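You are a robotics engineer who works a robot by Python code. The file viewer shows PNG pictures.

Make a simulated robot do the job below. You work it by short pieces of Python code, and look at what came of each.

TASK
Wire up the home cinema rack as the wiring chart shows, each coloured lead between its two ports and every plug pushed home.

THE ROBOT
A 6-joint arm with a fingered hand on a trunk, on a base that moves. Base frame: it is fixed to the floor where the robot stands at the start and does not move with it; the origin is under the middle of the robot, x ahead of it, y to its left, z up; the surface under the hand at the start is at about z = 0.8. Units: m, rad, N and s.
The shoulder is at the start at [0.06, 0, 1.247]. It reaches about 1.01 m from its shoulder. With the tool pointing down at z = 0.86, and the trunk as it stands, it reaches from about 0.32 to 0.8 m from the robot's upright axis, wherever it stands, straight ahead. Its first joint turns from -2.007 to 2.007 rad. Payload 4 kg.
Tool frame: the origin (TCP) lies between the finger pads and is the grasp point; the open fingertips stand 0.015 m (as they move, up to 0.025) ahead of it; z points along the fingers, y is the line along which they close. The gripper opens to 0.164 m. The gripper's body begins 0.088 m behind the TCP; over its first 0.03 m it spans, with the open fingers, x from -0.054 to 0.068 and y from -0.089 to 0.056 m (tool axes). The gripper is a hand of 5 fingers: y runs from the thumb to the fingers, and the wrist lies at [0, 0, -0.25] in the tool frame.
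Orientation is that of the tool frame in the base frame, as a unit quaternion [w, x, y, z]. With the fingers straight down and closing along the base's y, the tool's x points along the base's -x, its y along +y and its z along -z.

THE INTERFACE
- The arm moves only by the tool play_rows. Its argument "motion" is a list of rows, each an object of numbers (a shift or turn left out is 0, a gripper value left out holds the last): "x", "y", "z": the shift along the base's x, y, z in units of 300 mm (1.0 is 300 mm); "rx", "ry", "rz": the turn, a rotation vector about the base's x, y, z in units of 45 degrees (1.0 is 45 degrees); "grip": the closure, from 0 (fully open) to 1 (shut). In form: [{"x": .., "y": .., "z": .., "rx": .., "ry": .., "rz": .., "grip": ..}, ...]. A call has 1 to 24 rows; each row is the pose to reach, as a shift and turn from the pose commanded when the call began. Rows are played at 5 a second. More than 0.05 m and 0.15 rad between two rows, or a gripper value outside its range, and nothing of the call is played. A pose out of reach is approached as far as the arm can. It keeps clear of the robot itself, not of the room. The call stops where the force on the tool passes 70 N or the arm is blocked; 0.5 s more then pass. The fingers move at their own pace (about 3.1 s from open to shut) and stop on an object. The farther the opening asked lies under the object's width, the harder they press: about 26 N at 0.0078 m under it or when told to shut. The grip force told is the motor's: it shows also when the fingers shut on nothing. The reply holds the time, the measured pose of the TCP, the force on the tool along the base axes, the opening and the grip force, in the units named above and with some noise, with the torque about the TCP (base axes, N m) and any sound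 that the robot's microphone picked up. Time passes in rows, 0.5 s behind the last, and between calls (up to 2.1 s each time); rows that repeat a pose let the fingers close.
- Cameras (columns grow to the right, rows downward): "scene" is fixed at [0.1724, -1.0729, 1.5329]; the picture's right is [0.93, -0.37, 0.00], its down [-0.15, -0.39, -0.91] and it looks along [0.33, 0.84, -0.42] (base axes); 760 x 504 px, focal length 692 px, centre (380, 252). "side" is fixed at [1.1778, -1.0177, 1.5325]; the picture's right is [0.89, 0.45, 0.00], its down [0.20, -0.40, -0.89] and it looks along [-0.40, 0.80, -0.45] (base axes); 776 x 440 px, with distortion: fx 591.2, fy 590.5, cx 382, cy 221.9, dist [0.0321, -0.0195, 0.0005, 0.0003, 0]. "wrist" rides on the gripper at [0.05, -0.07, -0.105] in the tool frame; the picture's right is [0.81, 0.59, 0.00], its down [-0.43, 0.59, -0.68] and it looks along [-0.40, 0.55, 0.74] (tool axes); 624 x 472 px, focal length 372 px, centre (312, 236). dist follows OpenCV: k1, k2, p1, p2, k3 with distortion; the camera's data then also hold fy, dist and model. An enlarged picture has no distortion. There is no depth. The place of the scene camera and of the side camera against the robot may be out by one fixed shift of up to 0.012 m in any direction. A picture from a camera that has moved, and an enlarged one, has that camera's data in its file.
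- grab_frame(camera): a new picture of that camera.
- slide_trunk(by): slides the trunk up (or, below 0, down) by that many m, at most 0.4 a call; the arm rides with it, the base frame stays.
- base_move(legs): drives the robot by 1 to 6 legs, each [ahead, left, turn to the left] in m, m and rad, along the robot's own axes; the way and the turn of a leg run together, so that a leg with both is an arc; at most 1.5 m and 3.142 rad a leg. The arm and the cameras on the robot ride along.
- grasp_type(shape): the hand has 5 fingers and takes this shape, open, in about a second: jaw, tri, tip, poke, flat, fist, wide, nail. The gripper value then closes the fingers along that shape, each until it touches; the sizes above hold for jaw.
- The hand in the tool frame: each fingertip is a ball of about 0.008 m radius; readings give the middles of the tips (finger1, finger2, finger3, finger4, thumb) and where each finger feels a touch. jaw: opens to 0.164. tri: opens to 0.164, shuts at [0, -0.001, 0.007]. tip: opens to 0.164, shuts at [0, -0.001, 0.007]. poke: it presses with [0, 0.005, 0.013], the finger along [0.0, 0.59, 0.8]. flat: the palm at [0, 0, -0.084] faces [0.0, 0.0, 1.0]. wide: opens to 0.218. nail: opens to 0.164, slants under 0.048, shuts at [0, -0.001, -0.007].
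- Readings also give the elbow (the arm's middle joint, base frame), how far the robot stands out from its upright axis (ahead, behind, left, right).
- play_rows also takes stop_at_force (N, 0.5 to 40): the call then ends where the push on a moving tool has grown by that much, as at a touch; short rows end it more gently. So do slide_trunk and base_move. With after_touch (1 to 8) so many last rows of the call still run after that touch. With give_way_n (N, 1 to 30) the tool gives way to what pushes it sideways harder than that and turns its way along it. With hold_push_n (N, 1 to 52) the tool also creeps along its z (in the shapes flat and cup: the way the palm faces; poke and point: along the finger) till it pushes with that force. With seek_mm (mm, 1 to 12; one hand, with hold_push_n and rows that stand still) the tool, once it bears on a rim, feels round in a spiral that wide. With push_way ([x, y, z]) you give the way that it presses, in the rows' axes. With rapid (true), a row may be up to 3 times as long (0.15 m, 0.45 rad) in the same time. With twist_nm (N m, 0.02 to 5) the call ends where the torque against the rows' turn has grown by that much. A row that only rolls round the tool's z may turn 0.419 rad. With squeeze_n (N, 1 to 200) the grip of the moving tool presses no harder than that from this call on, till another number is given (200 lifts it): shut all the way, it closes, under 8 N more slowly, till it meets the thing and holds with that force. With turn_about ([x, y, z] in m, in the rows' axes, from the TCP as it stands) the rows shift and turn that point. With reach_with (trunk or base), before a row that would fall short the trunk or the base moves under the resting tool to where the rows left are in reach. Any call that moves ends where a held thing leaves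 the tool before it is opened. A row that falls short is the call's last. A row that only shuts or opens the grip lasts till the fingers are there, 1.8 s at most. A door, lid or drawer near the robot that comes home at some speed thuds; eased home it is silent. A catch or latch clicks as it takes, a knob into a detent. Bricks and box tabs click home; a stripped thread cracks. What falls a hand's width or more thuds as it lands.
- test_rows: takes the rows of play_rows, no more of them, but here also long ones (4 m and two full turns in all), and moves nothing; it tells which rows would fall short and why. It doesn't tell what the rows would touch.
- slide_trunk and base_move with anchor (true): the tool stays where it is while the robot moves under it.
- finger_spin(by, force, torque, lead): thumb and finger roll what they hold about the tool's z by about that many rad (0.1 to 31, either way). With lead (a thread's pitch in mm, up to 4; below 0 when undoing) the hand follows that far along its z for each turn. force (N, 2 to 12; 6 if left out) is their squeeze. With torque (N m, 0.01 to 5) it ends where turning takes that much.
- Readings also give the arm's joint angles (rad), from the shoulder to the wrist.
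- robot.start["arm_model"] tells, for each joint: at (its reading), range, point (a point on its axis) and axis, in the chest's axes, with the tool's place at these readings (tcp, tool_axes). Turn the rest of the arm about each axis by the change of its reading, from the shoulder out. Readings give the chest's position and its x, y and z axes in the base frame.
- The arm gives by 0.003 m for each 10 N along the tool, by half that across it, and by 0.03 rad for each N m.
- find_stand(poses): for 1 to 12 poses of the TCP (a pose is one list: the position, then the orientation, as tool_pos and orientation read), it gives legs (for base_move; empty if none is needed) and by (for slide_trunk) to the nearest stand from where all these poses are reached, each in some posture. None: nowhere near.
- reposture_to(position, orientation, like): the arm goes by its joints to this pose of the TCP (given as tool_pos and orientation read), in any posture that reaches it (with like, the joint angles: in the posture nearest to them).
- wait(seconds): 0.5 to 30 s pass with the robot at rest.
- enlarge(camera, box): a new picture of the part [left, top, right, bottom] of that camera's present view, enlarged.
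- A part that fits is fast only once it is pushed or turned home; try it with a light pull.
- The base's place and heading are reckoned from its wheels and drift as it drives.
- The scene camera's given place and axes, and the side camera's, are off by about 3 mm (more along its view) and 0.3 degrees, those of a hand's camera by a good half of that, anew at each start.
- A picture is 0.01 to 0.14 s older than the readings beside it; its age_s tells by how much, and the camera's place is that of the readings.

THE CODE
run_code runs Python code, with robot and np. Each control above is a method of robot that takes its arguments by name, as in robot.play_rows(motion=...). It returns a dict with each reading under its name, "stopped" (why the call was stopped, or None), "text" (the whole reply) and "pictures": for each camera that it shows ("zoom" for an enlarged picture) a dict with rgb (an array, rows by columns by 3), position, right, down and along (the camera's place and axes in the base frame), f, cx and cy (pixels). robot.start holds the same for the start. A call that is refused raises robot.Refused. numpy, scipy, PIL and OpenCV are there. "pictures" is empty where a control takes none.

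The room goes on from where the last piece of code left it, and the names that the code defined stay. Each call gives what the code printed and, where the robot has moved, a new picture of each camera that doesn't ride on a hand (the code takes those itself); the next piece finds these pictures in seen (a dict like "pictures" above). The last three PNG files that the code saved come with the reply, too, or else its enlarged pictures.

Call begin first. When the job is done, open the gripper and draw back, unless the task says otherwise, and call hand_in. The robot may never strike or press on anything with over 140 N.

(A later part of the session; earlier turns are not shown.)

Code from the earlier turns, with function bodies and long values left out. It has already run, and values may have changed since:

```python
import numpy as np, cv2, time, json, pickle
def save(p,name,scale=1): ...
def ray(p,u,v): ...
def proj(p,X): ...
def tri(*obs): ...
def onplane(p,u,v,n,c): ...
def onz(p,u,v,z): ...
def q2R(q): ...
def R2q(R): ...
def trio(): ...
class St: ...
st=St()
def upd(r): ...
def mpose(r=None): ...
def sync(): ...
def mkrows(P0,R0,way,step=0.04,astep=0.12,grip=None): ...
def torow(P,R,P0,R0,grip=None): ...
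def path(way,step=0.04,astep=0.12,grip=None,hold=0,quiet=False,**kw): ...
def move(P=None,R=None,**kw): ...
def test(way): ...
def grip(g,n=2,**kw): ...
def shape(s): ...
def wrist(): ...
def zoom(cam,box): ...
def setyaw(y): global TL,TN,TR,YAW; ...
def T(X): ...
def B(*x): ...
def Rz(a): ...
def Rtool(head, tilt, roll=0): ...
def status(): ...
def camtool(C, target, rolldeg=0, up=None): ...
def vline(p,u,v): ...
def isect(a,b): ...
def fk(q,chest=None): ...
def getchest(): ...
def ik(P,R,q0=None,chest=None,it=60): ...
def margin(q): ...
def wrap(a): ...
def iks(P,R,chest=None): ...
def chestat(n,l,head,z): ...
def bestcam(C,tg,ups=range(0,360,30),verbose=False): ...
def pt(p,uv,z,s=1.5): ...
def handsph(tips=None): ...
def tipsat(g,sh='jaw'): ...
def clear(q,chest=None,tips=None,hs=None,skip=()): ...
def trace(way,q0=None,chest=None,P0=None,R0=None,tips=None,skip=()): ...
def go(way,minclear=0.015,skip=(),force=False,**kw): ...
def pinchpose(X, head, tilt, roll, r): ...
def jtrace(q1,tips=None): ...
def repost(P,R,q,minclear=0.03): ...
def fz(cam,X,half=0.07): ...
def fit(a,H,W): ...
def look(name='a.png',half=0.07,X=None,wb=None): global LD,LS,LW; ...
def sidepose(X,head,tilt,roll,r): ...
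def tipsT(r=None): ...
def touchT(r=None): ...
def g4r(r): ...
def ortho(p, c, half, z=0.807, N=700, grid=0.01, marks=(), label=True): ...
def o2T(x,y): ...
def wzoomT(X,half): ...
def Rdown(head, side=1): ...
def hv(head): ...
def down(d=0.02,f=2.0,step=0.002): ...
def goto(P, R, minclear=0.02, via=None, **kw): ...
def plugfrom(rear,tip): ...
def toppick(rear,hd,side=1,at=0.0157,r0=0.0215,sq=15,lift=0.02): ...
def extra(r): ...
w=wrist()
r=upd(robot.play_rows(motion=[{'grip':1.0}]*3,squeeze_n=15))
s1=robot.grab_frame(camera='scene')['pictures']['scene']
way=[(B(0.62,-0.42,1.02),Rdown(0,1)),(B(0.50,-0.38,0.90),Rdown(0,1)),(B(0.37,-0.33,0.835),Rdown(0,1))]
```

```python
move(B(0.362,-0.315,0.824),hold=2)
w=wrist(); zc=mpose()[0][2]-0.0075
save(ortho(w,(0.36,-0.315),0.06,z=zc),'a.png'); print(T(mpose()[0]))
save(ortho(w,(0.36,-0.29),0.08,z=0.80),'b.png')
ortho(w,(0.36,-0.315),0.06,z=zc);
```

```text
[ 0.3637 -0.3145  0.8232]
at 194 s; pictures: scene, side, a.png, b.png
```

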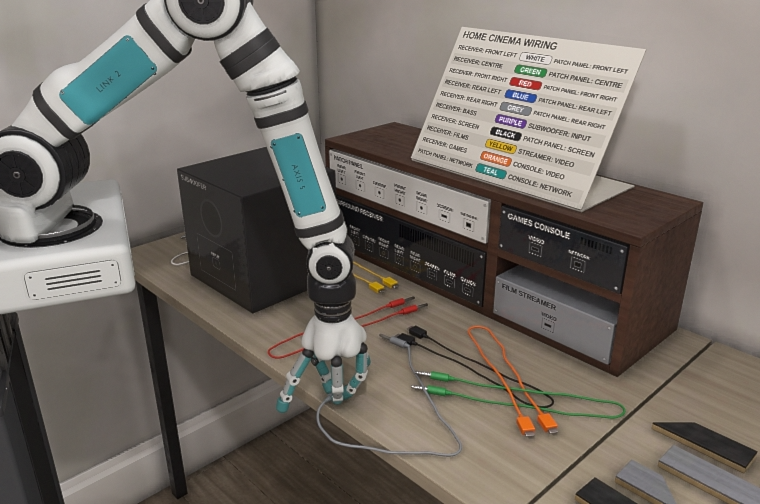

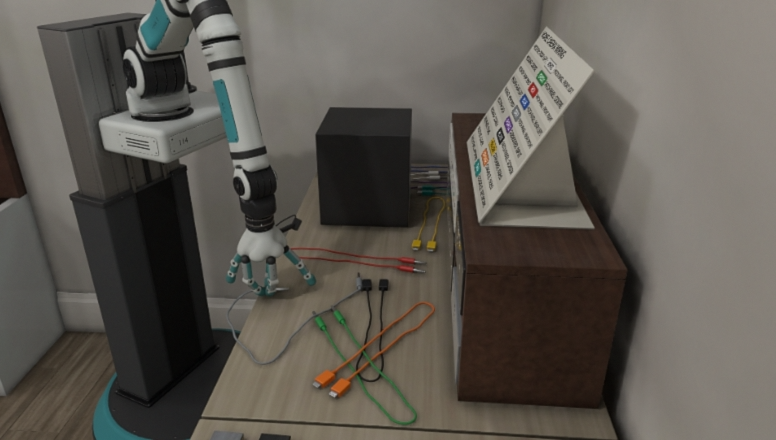

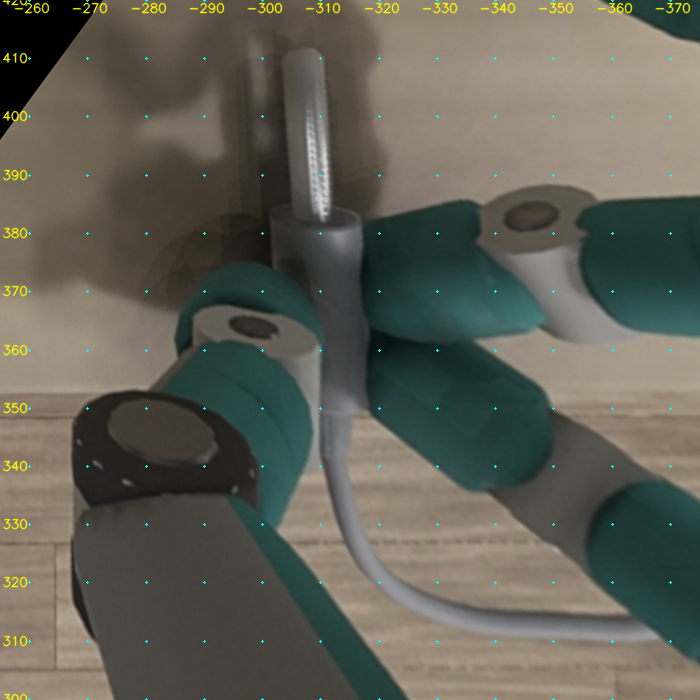

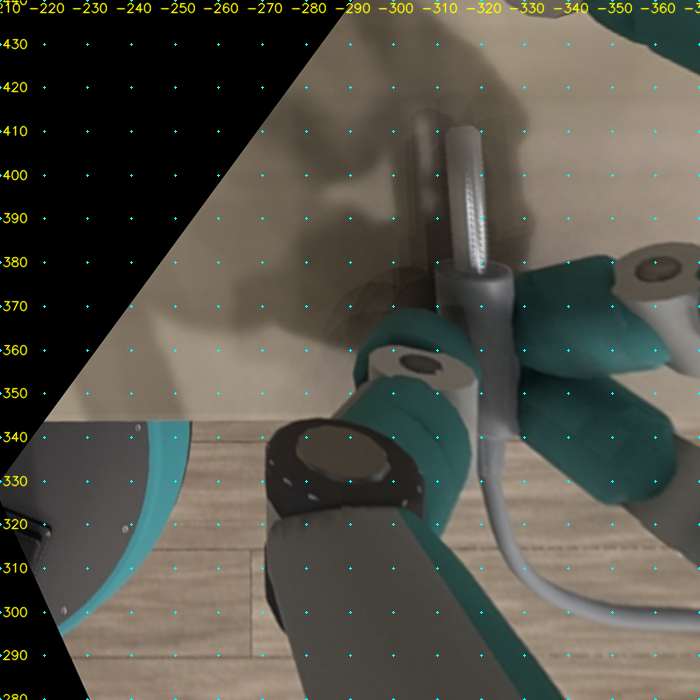

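```python
move(st.P+B(-0.0125,0,-0.003),hold=1)
r=down(0.012,1.5,0.001); status()
r=grip(g4r(0.017),3); robot.wait(seconds=1.0)
w=wrist(); a=ortho(w,(0.36,-0.315),0.05,z=0.807,N=500)
r=grip(g4r(0.021),3); robot.wait(seconds=1.0)
w=wrist(); b=ortho(w,(0.36,-0.315),0.05,z=0.807,N=500)
save(np.hstack([a,b]),'b.png'); look(half=0.07)
```

```text
T [ 0.3505 -0.3149  0.8178] q [0.002, 0.982, 0.189, 0.002] F [-0.3, -0.5, 0.1] open 0.0113 gf 14.5 J [0.4, 0.78, 0.0, 2.115, 0.002, 0.241, 0.789] base [0.0003, -0.0001, 0.005] trunk [-0.755, 0.235]
at 201 s; pictures: scene, side, b.png, a.png
```

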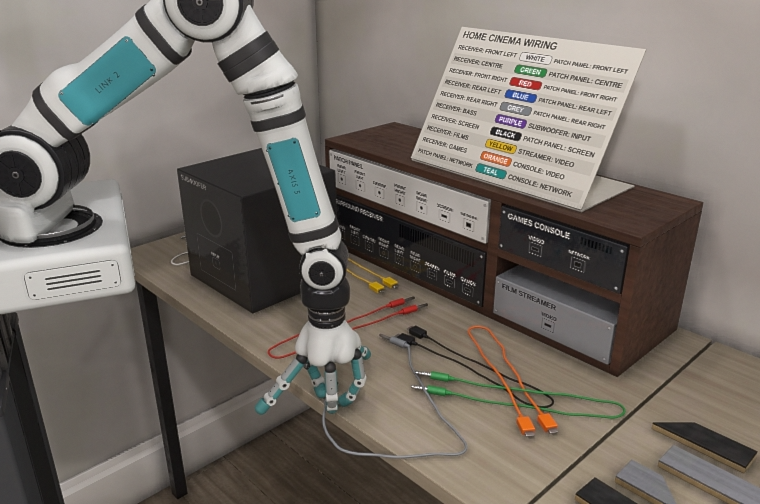

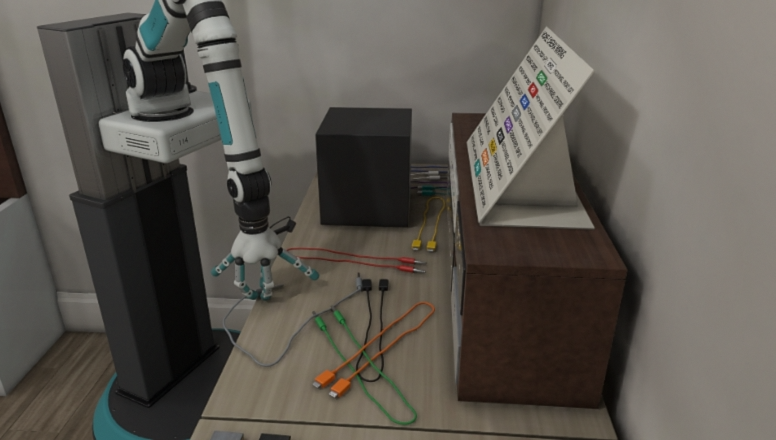

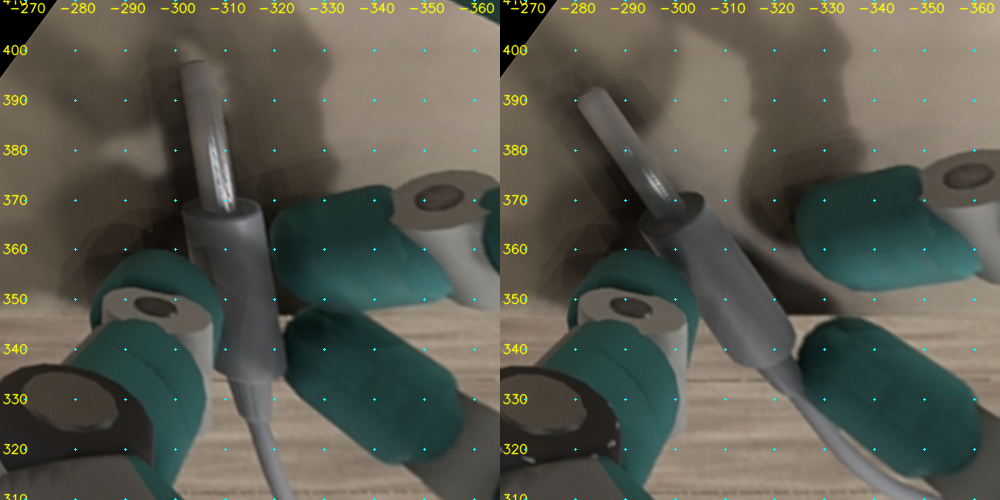

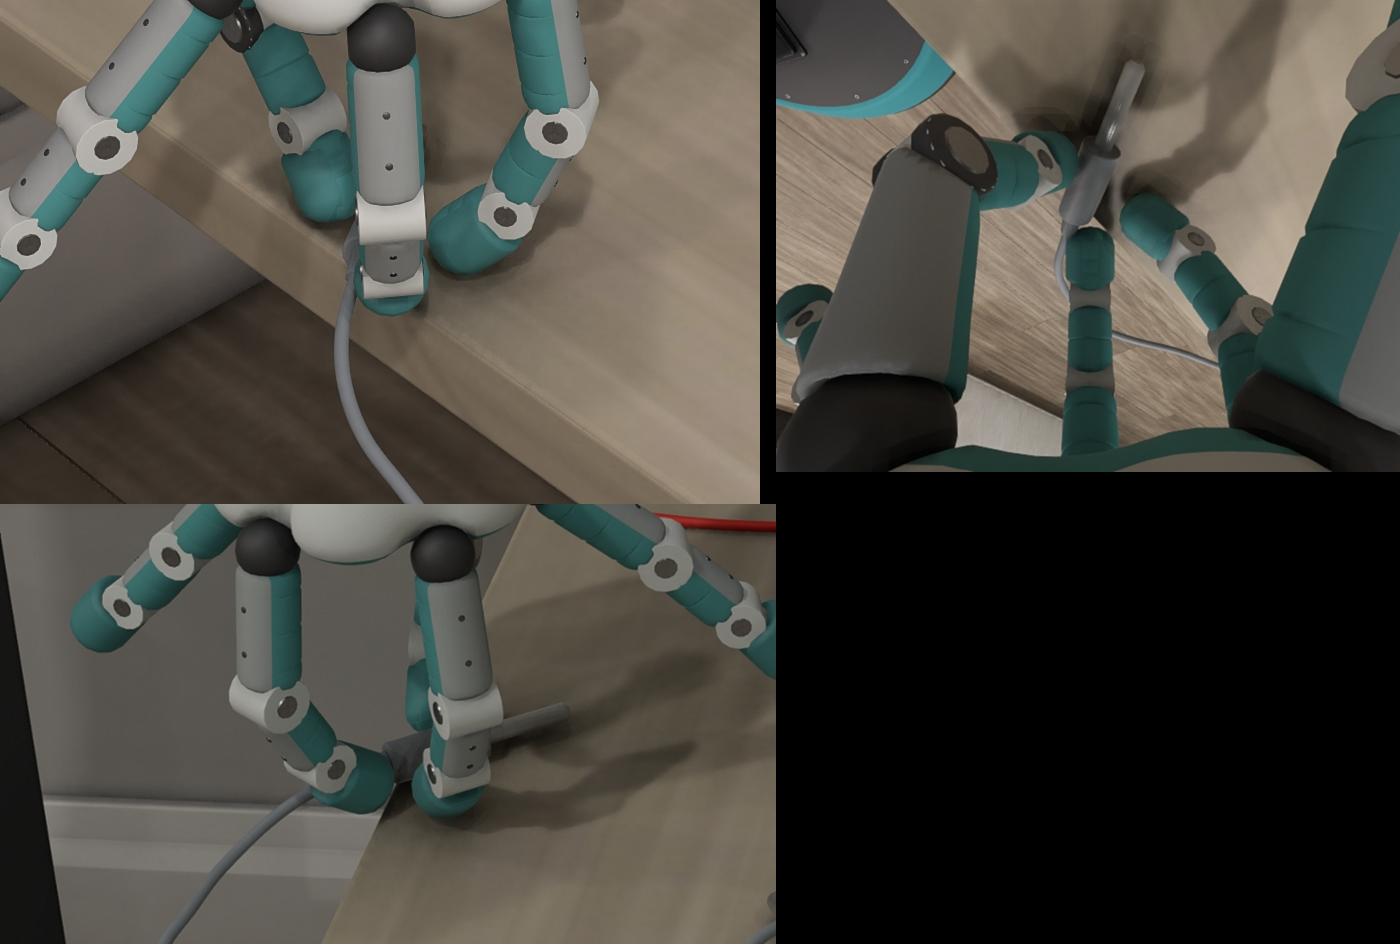

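```python
r=grip(g4r(0.017),2); r=upd(robot.play_rows(motion=[{'grip':1.0}]*3,squeeze_n=15)); print(r['opening'],touchT())
move(st.P+[0,0,0.03],step=0.01)
way=[(B(0.42,-0.28,0.86),Rdown(30,1)),(B(0.49,-0.225,0.83),Rdown(55,1))]
go(way,step=0.015,hold=2,minclear=0.005); status()
look(half=0.15)
```

```text
0.017 {2: [0.3545, -0.3214, 0.811], 3: [0.3472, -0.3212, 0.8111], 5: [0.3519, -0.3063, 0.8103]}
  > ['stopped in row 3: the held thing left the tool; the commanded pose is now the measured one']
  STOPPED stopped in row 3: the held thing left the tool; the commanded pose is now the measured one
T [ 0.489  -0.2248  0.8293] q [-0.002, 0.782, 0.623, 0.002] F [-0.9, 0.1, -0.2] open 0.0 gf 15.5 J [0.056, 0.824, 0.0, 1.922, 0.014, 0.396, 0.157] base [0.0003, -0.0001, 0.005] trunk [-0.755, 0.235]
at 207 s; pictures: scene, side, a.png
```

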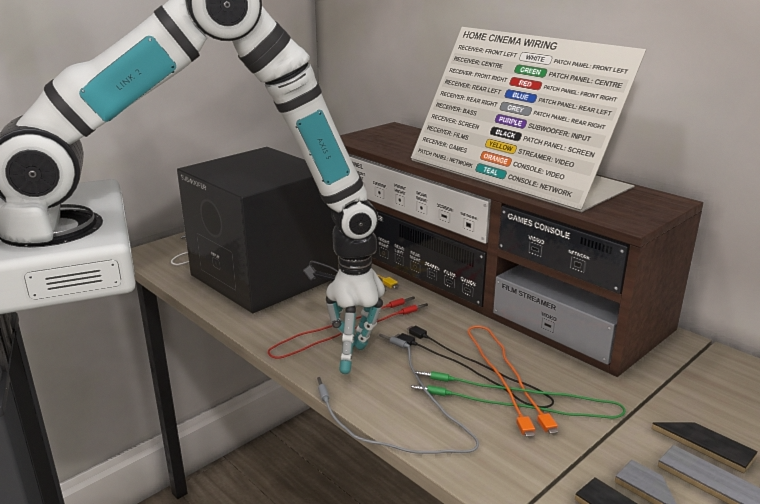

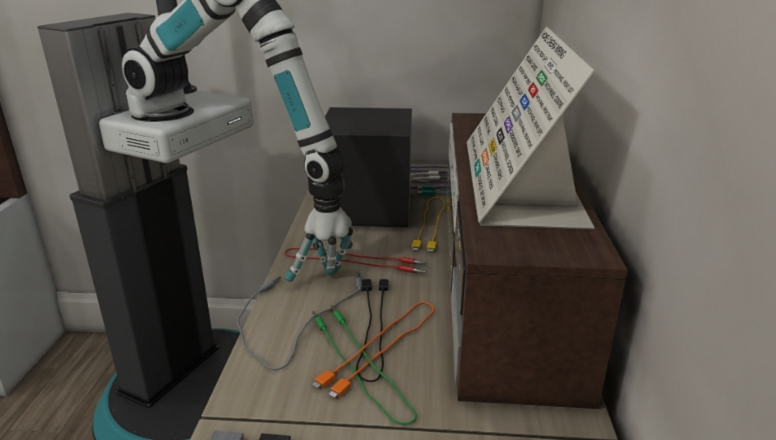

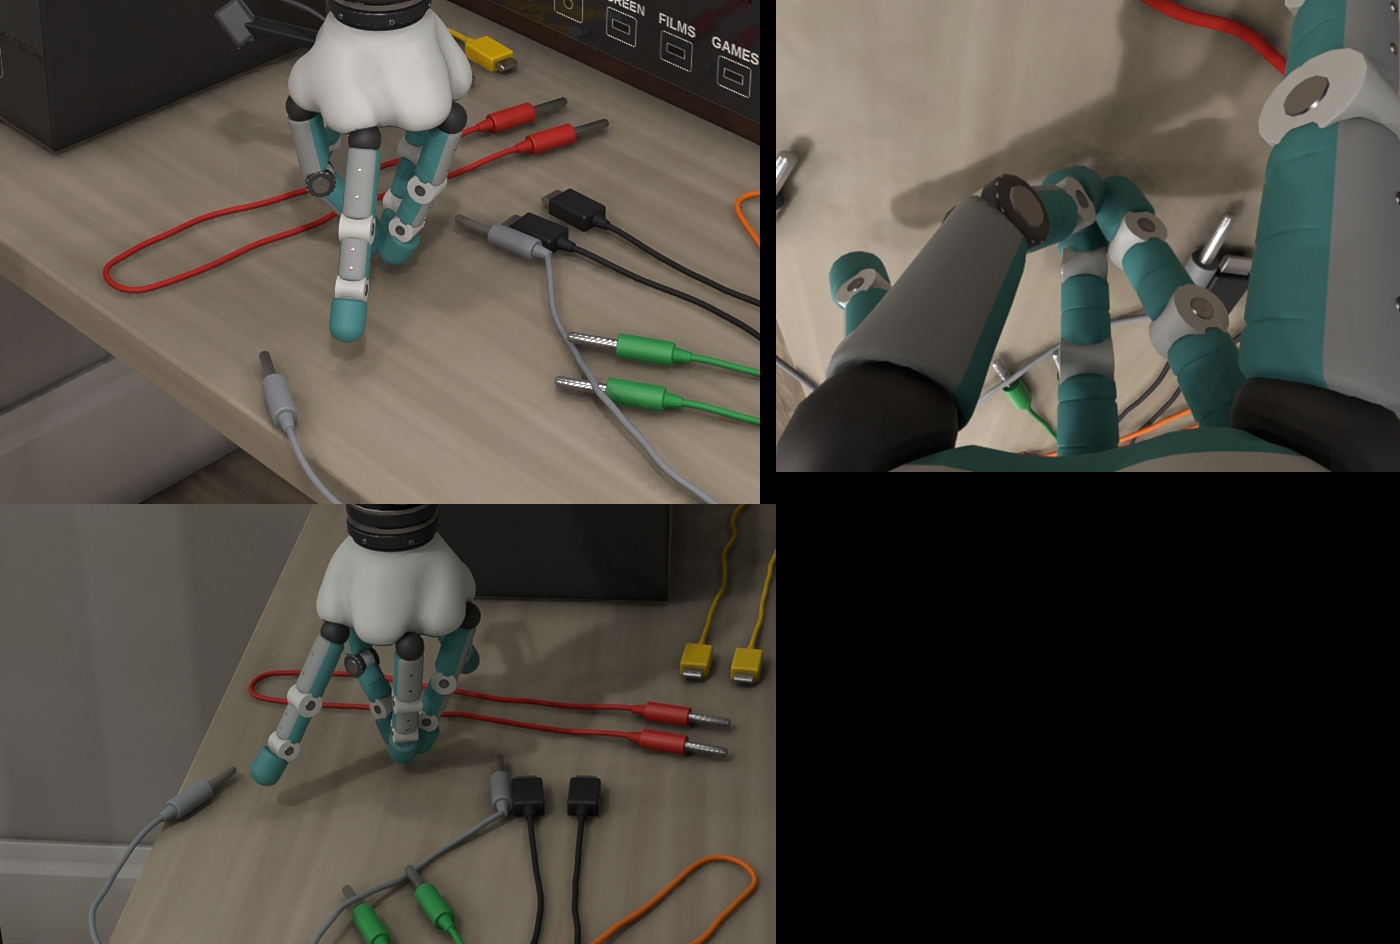

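```python
move(st.P+[0,0,0.06]); upd(robot.play_rows(motion=[{'grip':0.5}],squeeze_n=200)); shape('jaw')
go([(B(0.365,-0.28,0.90),Rdown(50,1))],hold=2)
w=wrist(); save(ortho(w,(0.37,-0.29),0.06),'a.png'); save(w,'b.png')
```

```text
at 214 s; pictures: scene, side, a.png, b.png
```

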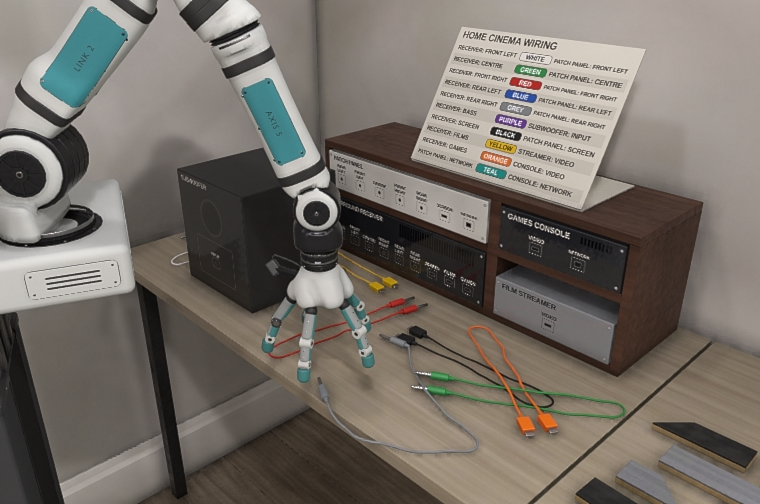

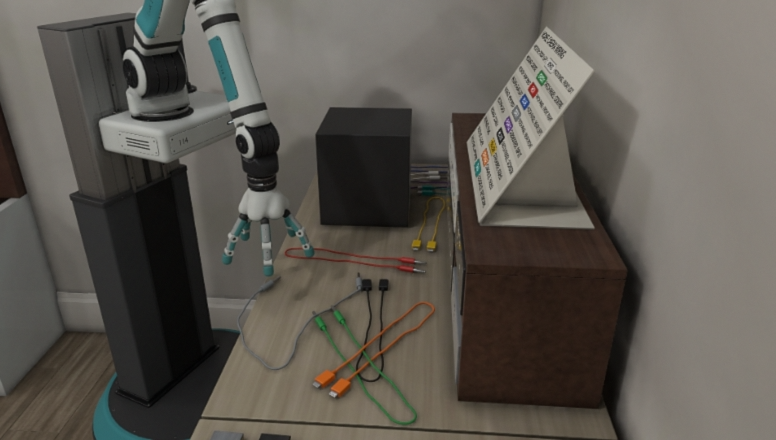

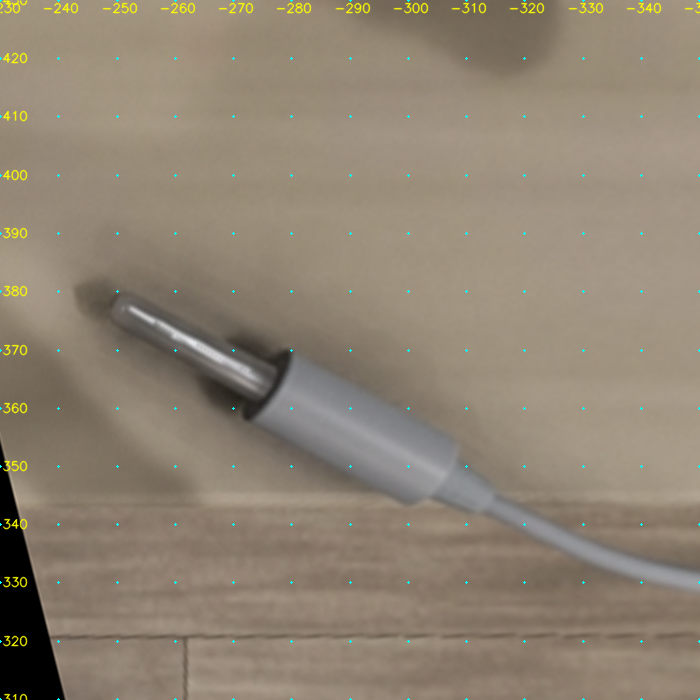

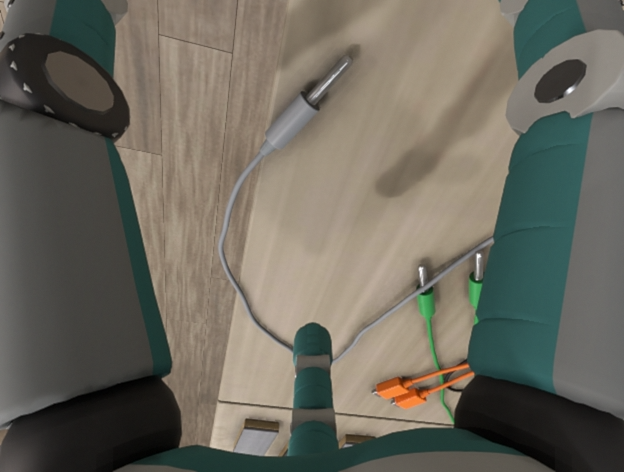

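```python
rear,hd=plugfrom((437,475),(112,303))
grip(g4r(0.028),3)
X=rear+hv(hd)*0.006
for roll in [-72,72,0]:
    P,R=pinchpose(B(X[0],X[1],0.86),hd,42,roll,0.028); print(roll,iks(P,R),trace([(P,R)]))
```

```text
rear [ 0.3485 -0.305   0.807 ] head 62.1 len 0.0631
-72 [(0.45, array([ 0.69,  0.85,  0.  ,  1.94,  0.74,  0.97, -0.9 ])), (0.45, array([ 0.69,  0.85,  0.  ,  1.94, -2.4 , -0.97,  2.24]))] {'q': array([ 0.69,  0.85,  0.  ,  1.94,  0.74,  0.97, -0.9 ]), 'margin': 0.36, 'maxstep': 0.14, 'err': 0.0, 'clear': {'table': (0.051, 'tip')}}
72 [(0.45, array([0.69, 0.85, 0.  , 1.94, 0.74, 0.97, 1.62])), (0.45, array([ 0.69,  0.85,  0.  ,  1.94, -2.4 , -0.97, -1.53]))] {'q': array([0.69, 0.85, 0.  , 1.94, 0.74, 0.97, 1.62]), 'margin': 0.36, 'maxstep': 0.06, 'err': 0.0, 'clear': {'table': (0.052, 'tip')}}
0 [(0.45, array([0.69, 0.85, 0.  , 1.94, 0.74, 0.97, 0.36])), (0.22, array([ 0.69,  0.85,  0.  ,  1.94, -2.4 , -0.97, -2.78]))] {'q': array([0.69, 0.85, 0.  , 1.94, 0.74, 0.97, 0.36]), 'margin': 0.36, 'maxstep': 0.05, 'err': 0.0, 'clear': {'table': (0.051, 'tip')}}
at 217 s; pictures: scene, side
```

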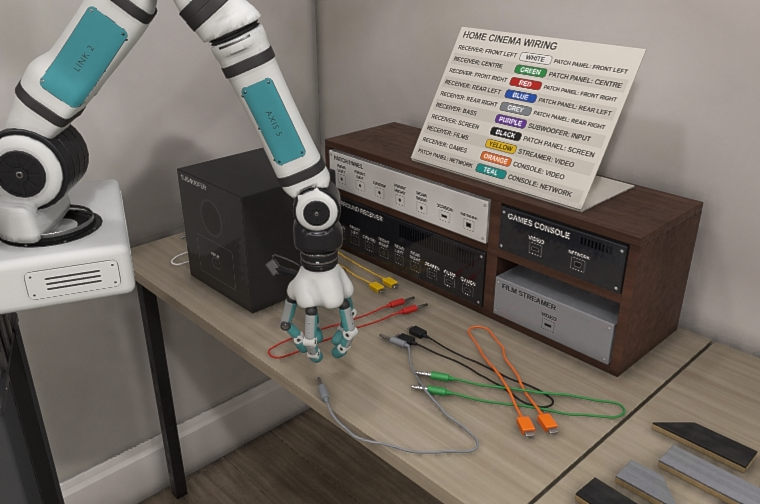

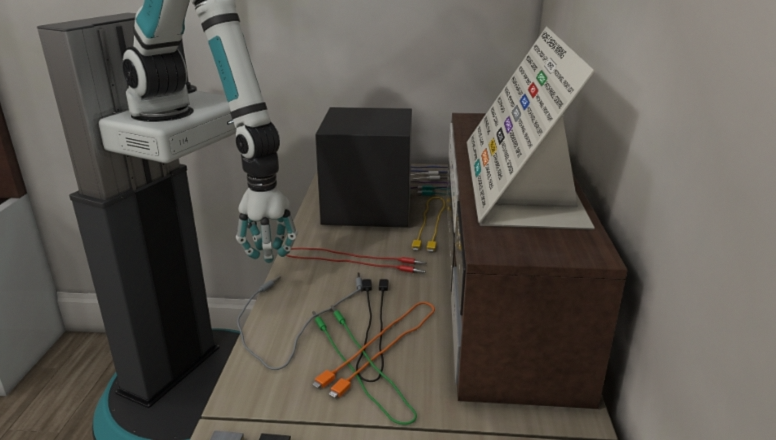

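```python
def pairpick(rear,hd,t=42,roll=-72,s=0.006,rs=(0.028,0.0255,0.023),rfin=0.020,lift=0.02):
    X=np.array(rear)+hv(hd)*s
    P,R=pinchpose(B(X[0],X[1],0.808),hd,t,roll,rs[0])
    go([(P+[0,0,0.04],R),(P+[0,0,0.008],R)],hold=1,skip=('table',),minclear=0.004)
    e=P-mpose()[0]; e[2]=0
    r=move(P+e*0.8+[0,0,-0.005],step=0.002,stop_at_force=2.0,quiet=True); print('down',tipsT()[:,2],list(touchT()))
    for rr in rs[1:]:
        r=grip(g4r(rr),2); r=down(0.003,2.0,0.001); print(rr,tipsT()[:,2],touchT())
    r=grip(g4r(rfin),3); print(rfin,r['opening'],r['grip_force'],tipsT()[:,2],touchT())
    if lift: r=move(st.P+[0,0,lift],step=0.004,hold=2); print('lift',r['grip_force'],tipsT()[:,2],touchT())
pairpick(rear,hd)
look(half=0.06)
```

```text
down [0.8421 0.83   0.8093 0.8095 0.829 ] [3]
0.0255 [0.8384 0.8267 0.8087 0.8087 0.8269] {3: [0.3644, -0.3055, 0.8001]}
0.023 [0.8379 0.8267 0.8091 0.8088 0.8264] {3: [0.3599, -0.3026, 0.8058], 4: [0.3446, -0.2945, 0.8056]}
0.02 0.0228 0.0 [0.8345 0.8262 0.8107 0.8112 0.825 ] {3: [0.3601, -0.2989, 0.8091], 4: [0.3478, -0.2926, 0.8096]}
lift 0.0 [0.8524 0.8433 0.8295 0.8298 0.8431] {3: [0.3595, -0.2985, 0.828], 4: [0.3483, -0.2919, 0.8287]}
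at 230 s; pictures: scene, side, a.png
```

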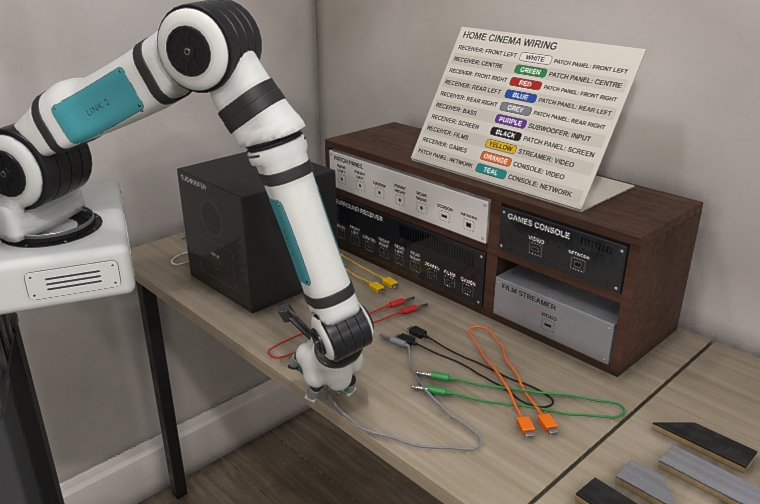

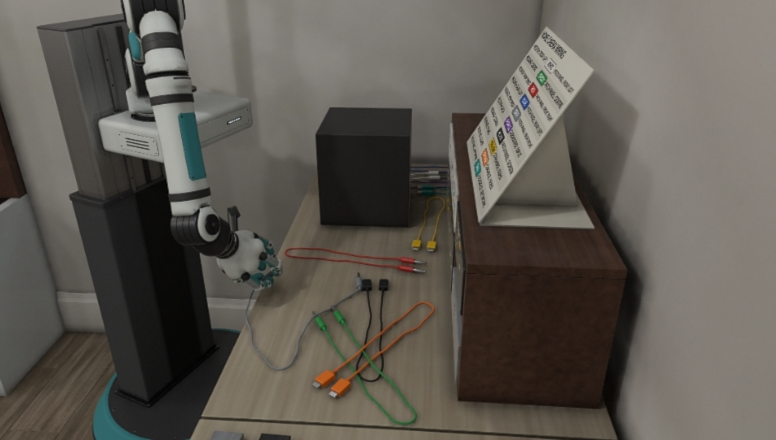

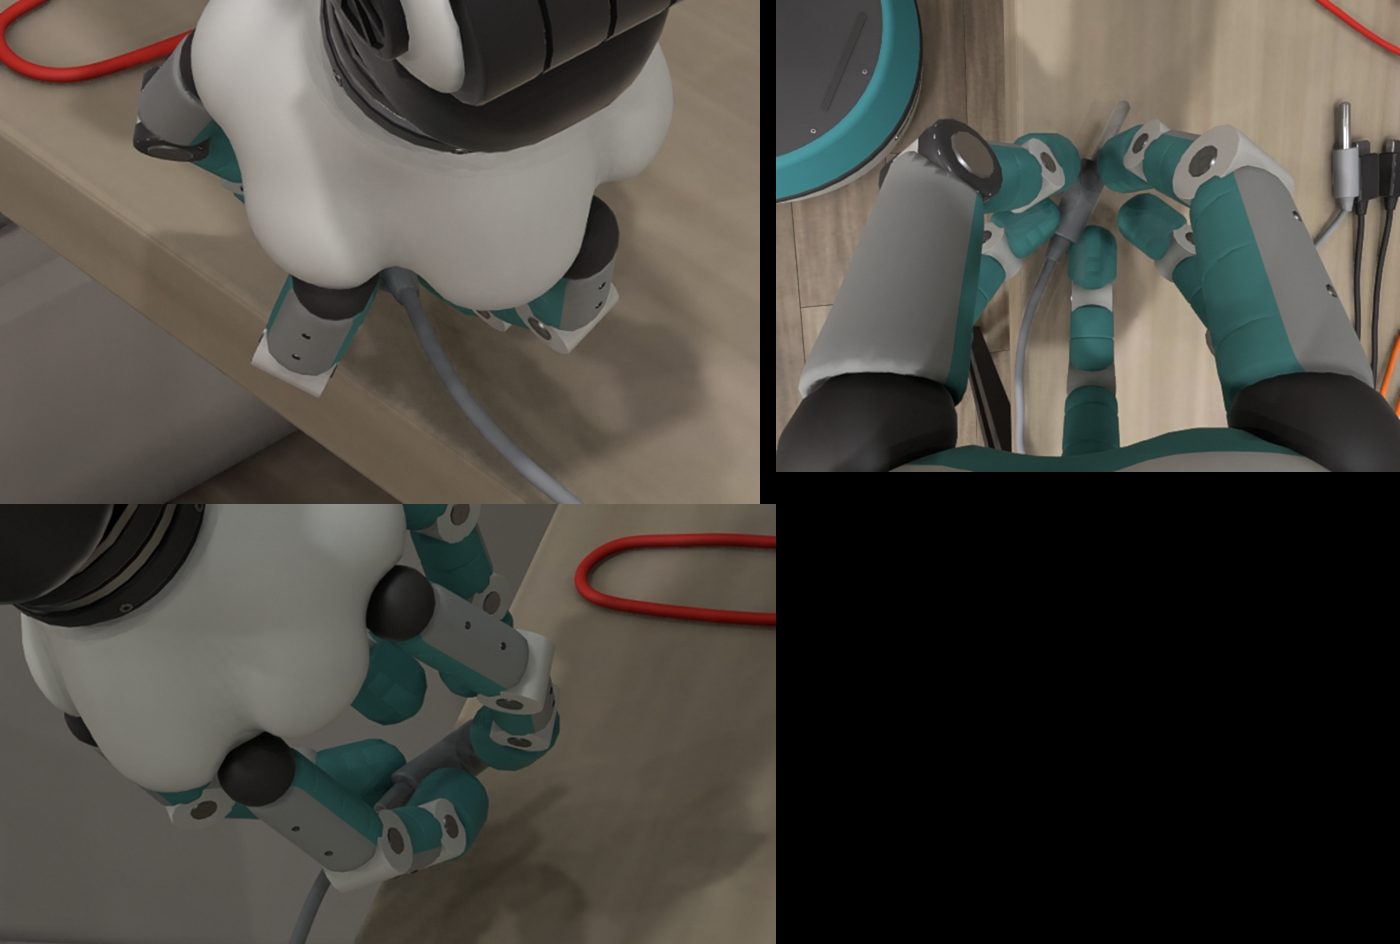

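```python
def pairmid(): 
    t=tipsT(); return (t[st.pair[0]]+t[st.pair[1]])/2
st.pair=(2,3)
P,R=pinchpose(B(0.3335,-0.315,0.825),0,42,-72,0.0222)
print(trace([(P,R)]))
go([(P,R)],step=0.01,astep=0.05,hold=2,skip=('table',)); print(pairmid(),touchT())
w=wrist(); save(np.hstack([ortho(w,(0.35,-0.315),0.05,z=pairmid()[2]-0.0015,N=600),ortho(w,(0.35,-0.315),0.08,z=0.80,N=600)]),'b.png')
look(half=0.06)
```

```text
{'q': array([ 0.8 ,  0.84,  0.  ,  2.34,  2.  ,  0.75, -1.31]), 'margin': 0.23, 'maxstep': 0.08, 'err': 0.0, 'clear': {'table': (0.02, 'tip')}}
[ 0.3346 -0.3143  0.8263] {3: [0.3339, -0.3217, 0.8258], 4: [0.3332, -0.308, 0.8257]}
at 235 s; pictures: scene, side, b.png, a.png
```

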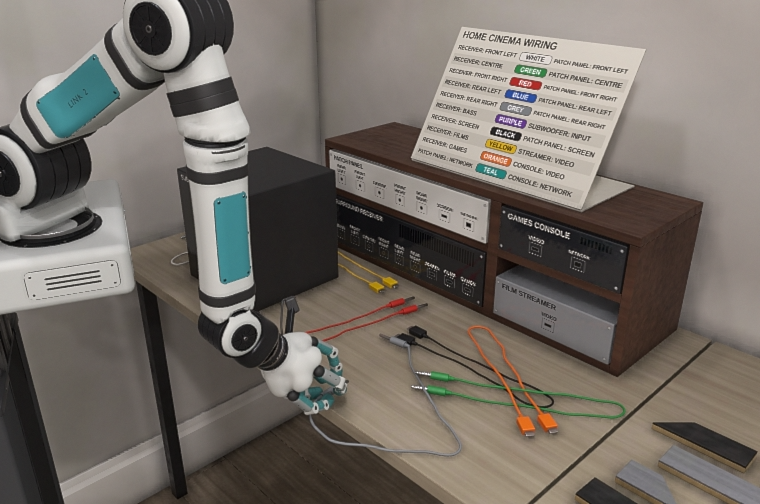

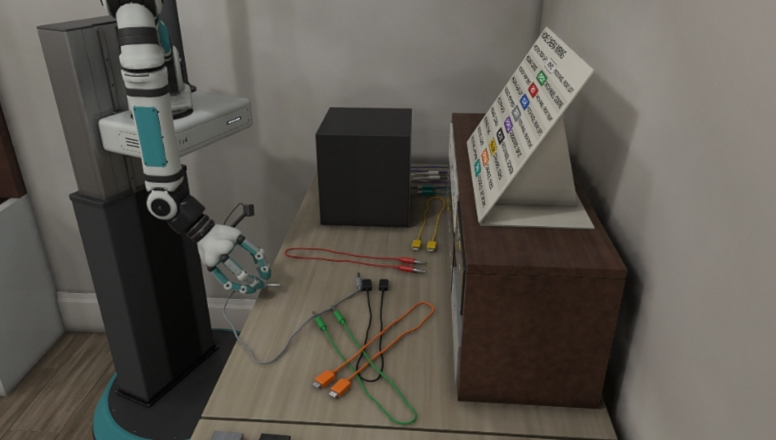

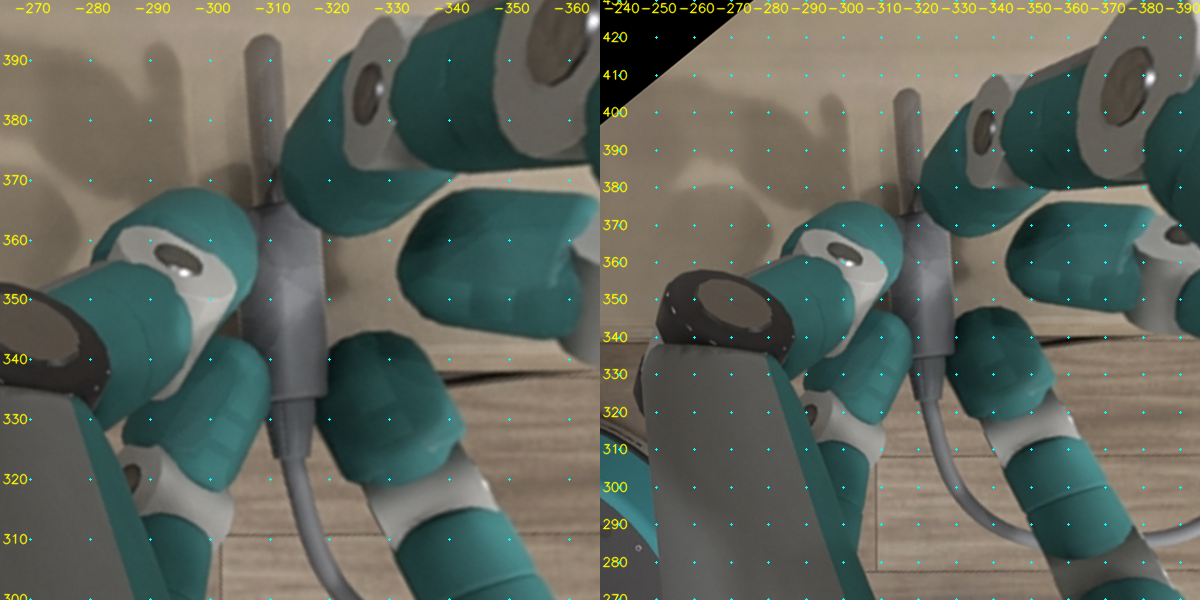

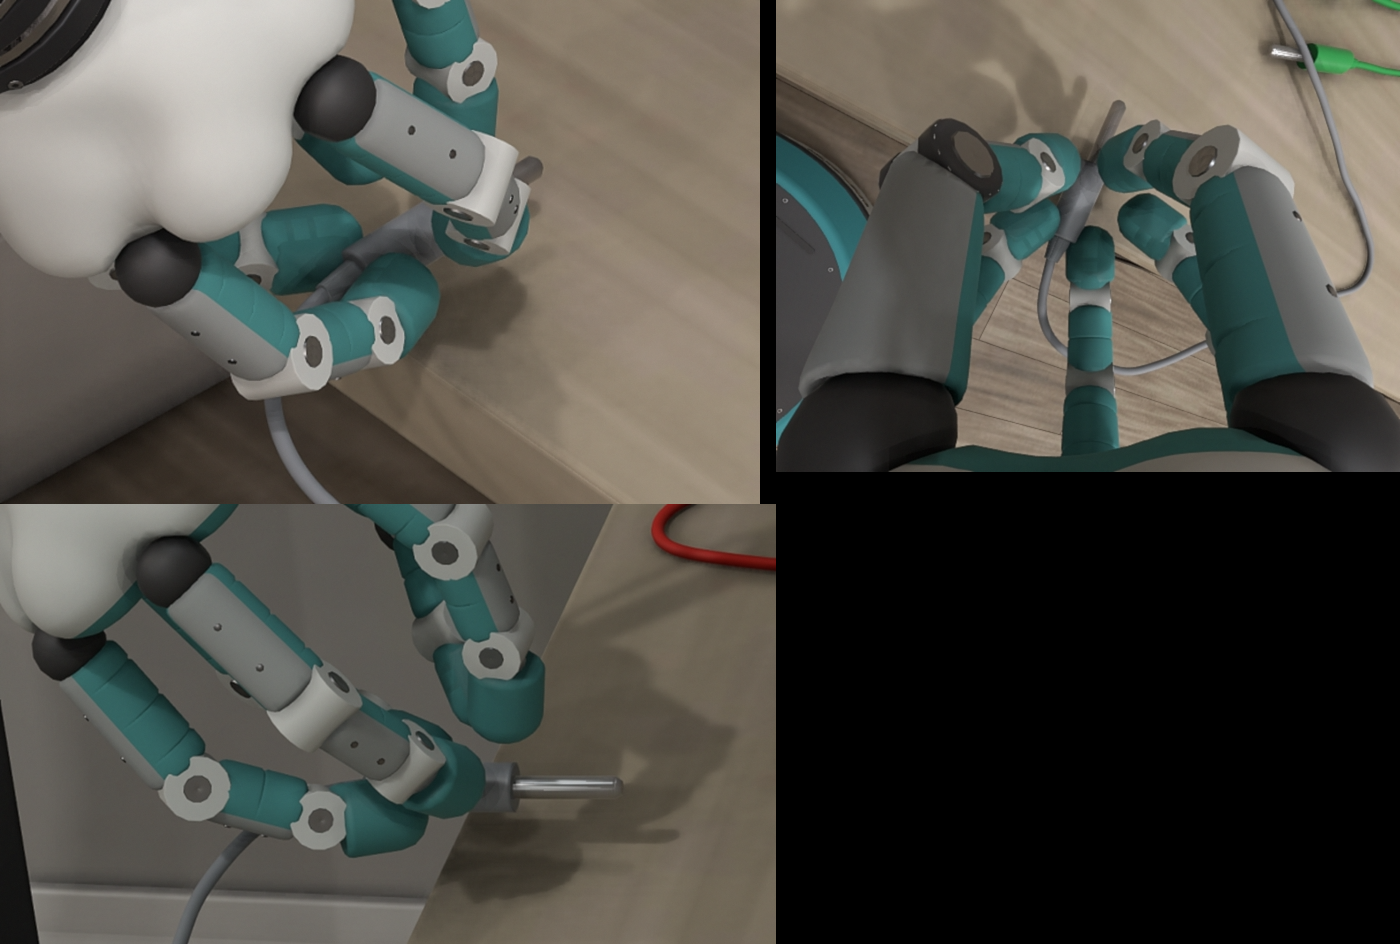

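```python
def setpair(X,hd,t,r,roll=-72,**kw):
    P,R=pinchpose(B(X),hd,t,roll,r); return path([(P,R)],step=0.004,astep=0.05,quiet=True,**kw)
n0,l0=0.3315,-0.315
r=setpair((n0,l0,0.811),0,42,0.0222,hold=1); print(pairmid(),touchT(),r['force'])
r=setpair((n0,l0,0.8075),0,42,0.0222,hold=2); print(pairmid(),touchT(),r['force'])
frames=[]
def snap(): frames.append(cv2.resize(fz('side',B(n0+0.01,l0,0.81),0.04)['rgb'],(466,264)))
snap()
r=grip(g4r(0.0242),2); print(pairmid(),touchT()); 
for rr,dep,t in [(0.0242,0.004,48),(0.022,0.0075,56),(0.019,0.010,60),(0.0168,0.0115,60)]:
    if rr<0.024: grip(g4r(rr),2)
    r=setpair((n0,l0,0.8068-dep),0,t,rr,hold=1); print(rr,pairmid(),touchT(),r['force']); snap()
r=upd(robot.play_rows(motion=[{'grip':1.0}]*3,squeeze_n=15)); print(r['opening'],r['grip_force'],r['force'],touchT()); snap()
save(np.vstack([np.hstack(frames[:3]),np.hstack(frames[3:6])]),'b.png'); look(half=0.05)
```

```text
[ 0.3331 -0.3135  0.8102] {3: [0.3331, -0.3206, 0.8094], 4: [0.3333, -0.3065, 0.809]} [-1.0, -0.1, -0.2]
[ 0.3336 -0.3133  0.8088] {3: [0.3335, -0.3218, 0.8085], 4: [0.3333, -0.3073, 0.8087]} [0.0, -0.4, 1.8]
[ 0.3293 -0.3136  0.8066] {3: [0.3293, -0.3206, 0.8052], 4: [0.3297, -0.3069, 0.8057]}
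0.0242 [ 0.3317 -0.3147  0.804 ] {3: [0.3319, -0.3215, 0.8025], 4: [0.3332, -0.3068, 0.8032]} [-1.3, 0.7, -0.9]
0.022 [ 0.3318 -0.314   0.7978] {3: [0.3325, -0.3203, 0.8], 4: [0.3322, -0.3078, 0.8012]} [0.5, -0.4, 0.2]
0.019 [ 0.3316 -0.3148  0.7955] {} [-0.3, -0.8, 0.2]
0.0168 [ 0.3312 -0.3142  0.7993] {1: [0.3476, -0.3129, 0.8146], 2: [0.339, -0.3206, 0.8116], 3: [0.3352, -0.3207, 0.8013], 4: [0.3338, -0.3095, 0.8032], 5: [0.3405, -0.3074, 0.8095]} [0.9, -1.2, 3.4]
0.0166 14.7 [-1.7, 0.1, 3.9] {1: [0.3472, -0.3131, 0.8145], 2: [0.3384, -0.3211, 0.8107], 3: [0.3351, -0.3205, 0.8031], 4: [0.335, -0.3084, 0.8041], 5: [0.3402, -0.3059, 0.8103]}
at 247 s; pictures: scene, side, b.png, a.png
```

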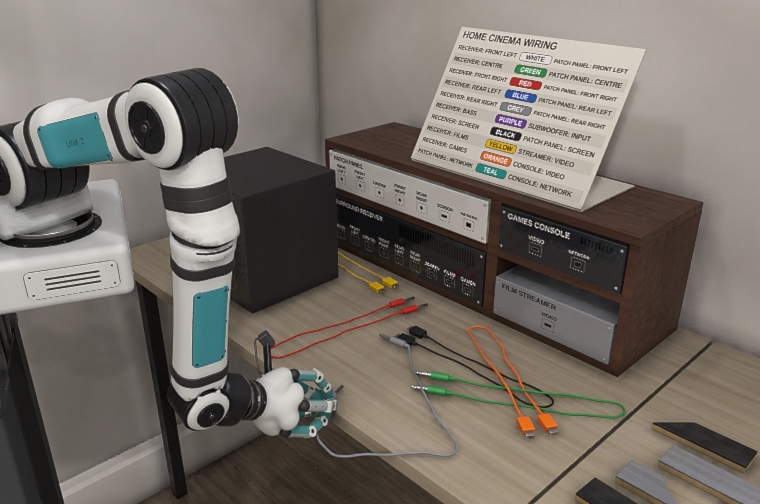

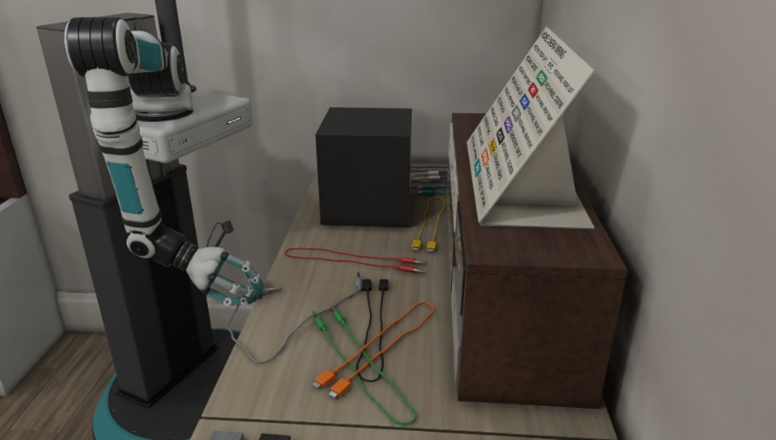

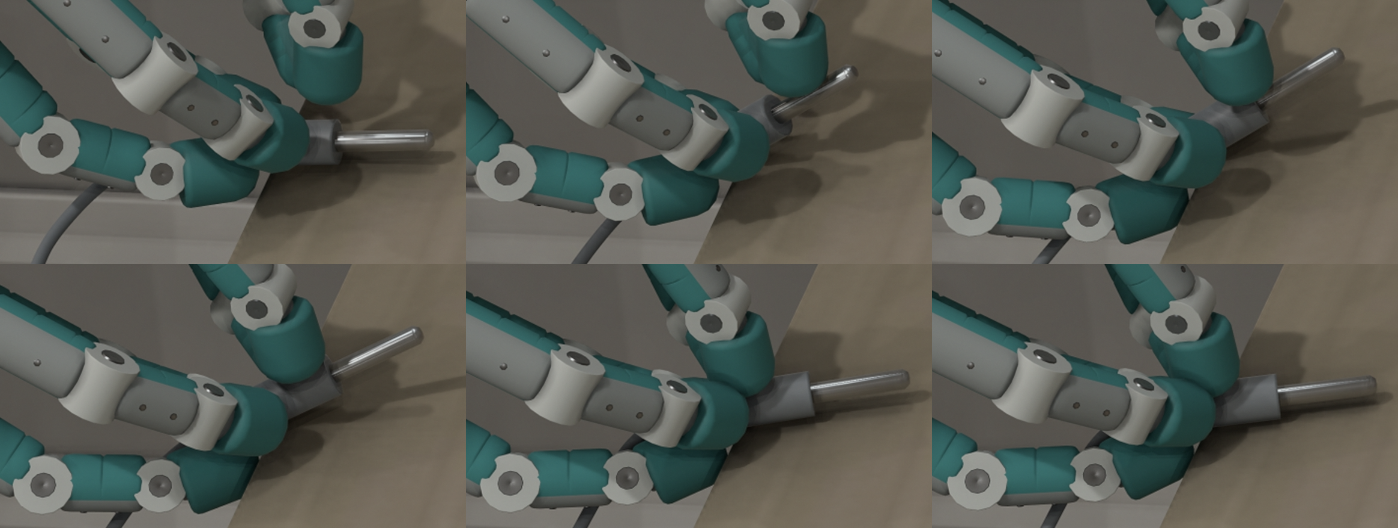

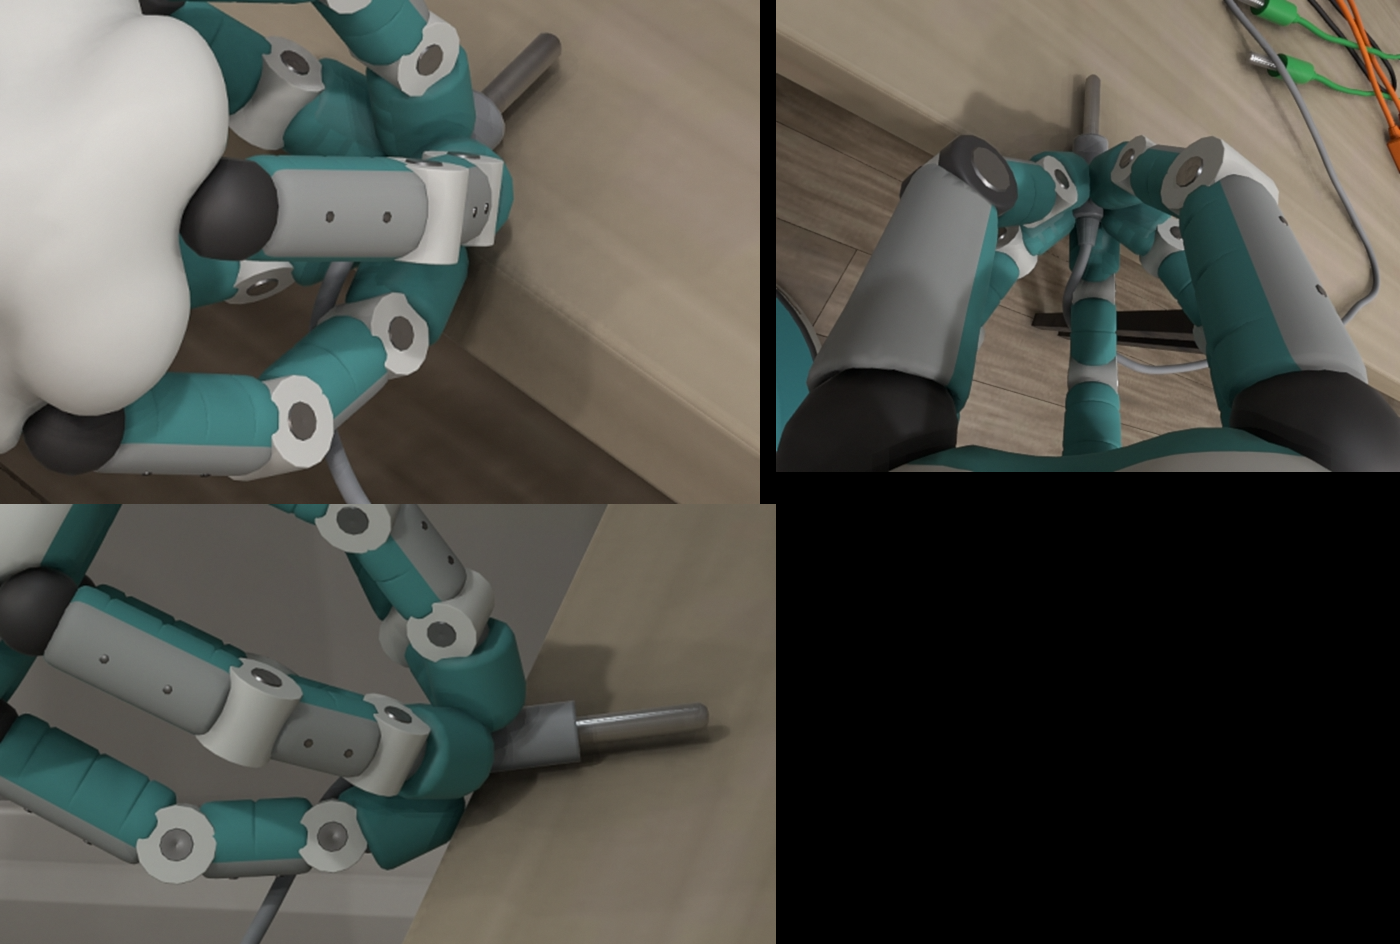

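```python
r=move(st.P+B(-0.004,0,0.02),step=0.004,hold=1); print(r['opening'],r['grip_force'],r['touch'])
w_a=zoom('wrist',[232,50,392,250])
r=upd(robot.play_rows(motion=[{'grip':1.0}]*3,squeeze_n=26)); print(r['opening'],r['grip_force'],r['touch'],r['fingertips'])
w_b=zoom('wrist',[232,50,392,250])
r=go([(B(0.42,-0.31,0.88),st.R)],step=0.02,hold=2); print(r['opening'],r['grip_force'],r['touch']); status()
w_c=zoom('wrist',[232,50,392,250])
save(np.hstack([w_a['rgb'],w_b['rgb'],w_c['rgb']]),'b.png'); look(half=0.05)
```

```text
0.0158 10.4 [[0.0078, -0.0029, 0.0078], [0.0054, 0.0052, 0.0051], [-0.0032, 0.0081, 0.0076], [-0.0067, -0.0029, 0.0055], [-0.0002, -0.008, 0.0071]]
0.0149 18.3 [[0.0063, -0.003, 0.0105], [0.0038, 0.0049, 0.0049], [-0.0046, 0.0075, 0.0072], [-0.007, -0.0035, 0.0054], [-0.0008, -0.0069, 0.0063]] [[0.01, -0.0039, 0.0047], [0.0087, 0.0082, 0.0057], [-0.0059, 0.0118, 0.0051], [-0.0117, -0.005, 0.0052], [-0.001, -0.012, 0.0045]]
0.0148 18.4 [[0.0074, -0.0026, 0.0092], [0.0054, 0.0048, 0.0053], [-0.0043, 0.008, 0.007], [-0.0074, -0.0033, 0.0051], [-0.0017, -0.0067, 0.0066]]
T [ 0.4209 -0.3092  0.8785] q [-0.173, 0.865, 0.029, 0.47] F [0.5, 0.2, -0.4] open 0.0148 gf 18.4 J [0.716, 0.92, 0.0, 2.274, 2.065, 1.075, -1.307] base [0.0003, -0.0001, 0.005] trunk [-0.755, 0.235]
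at 252 s; pictures: scene, side, b.png, a.png
```

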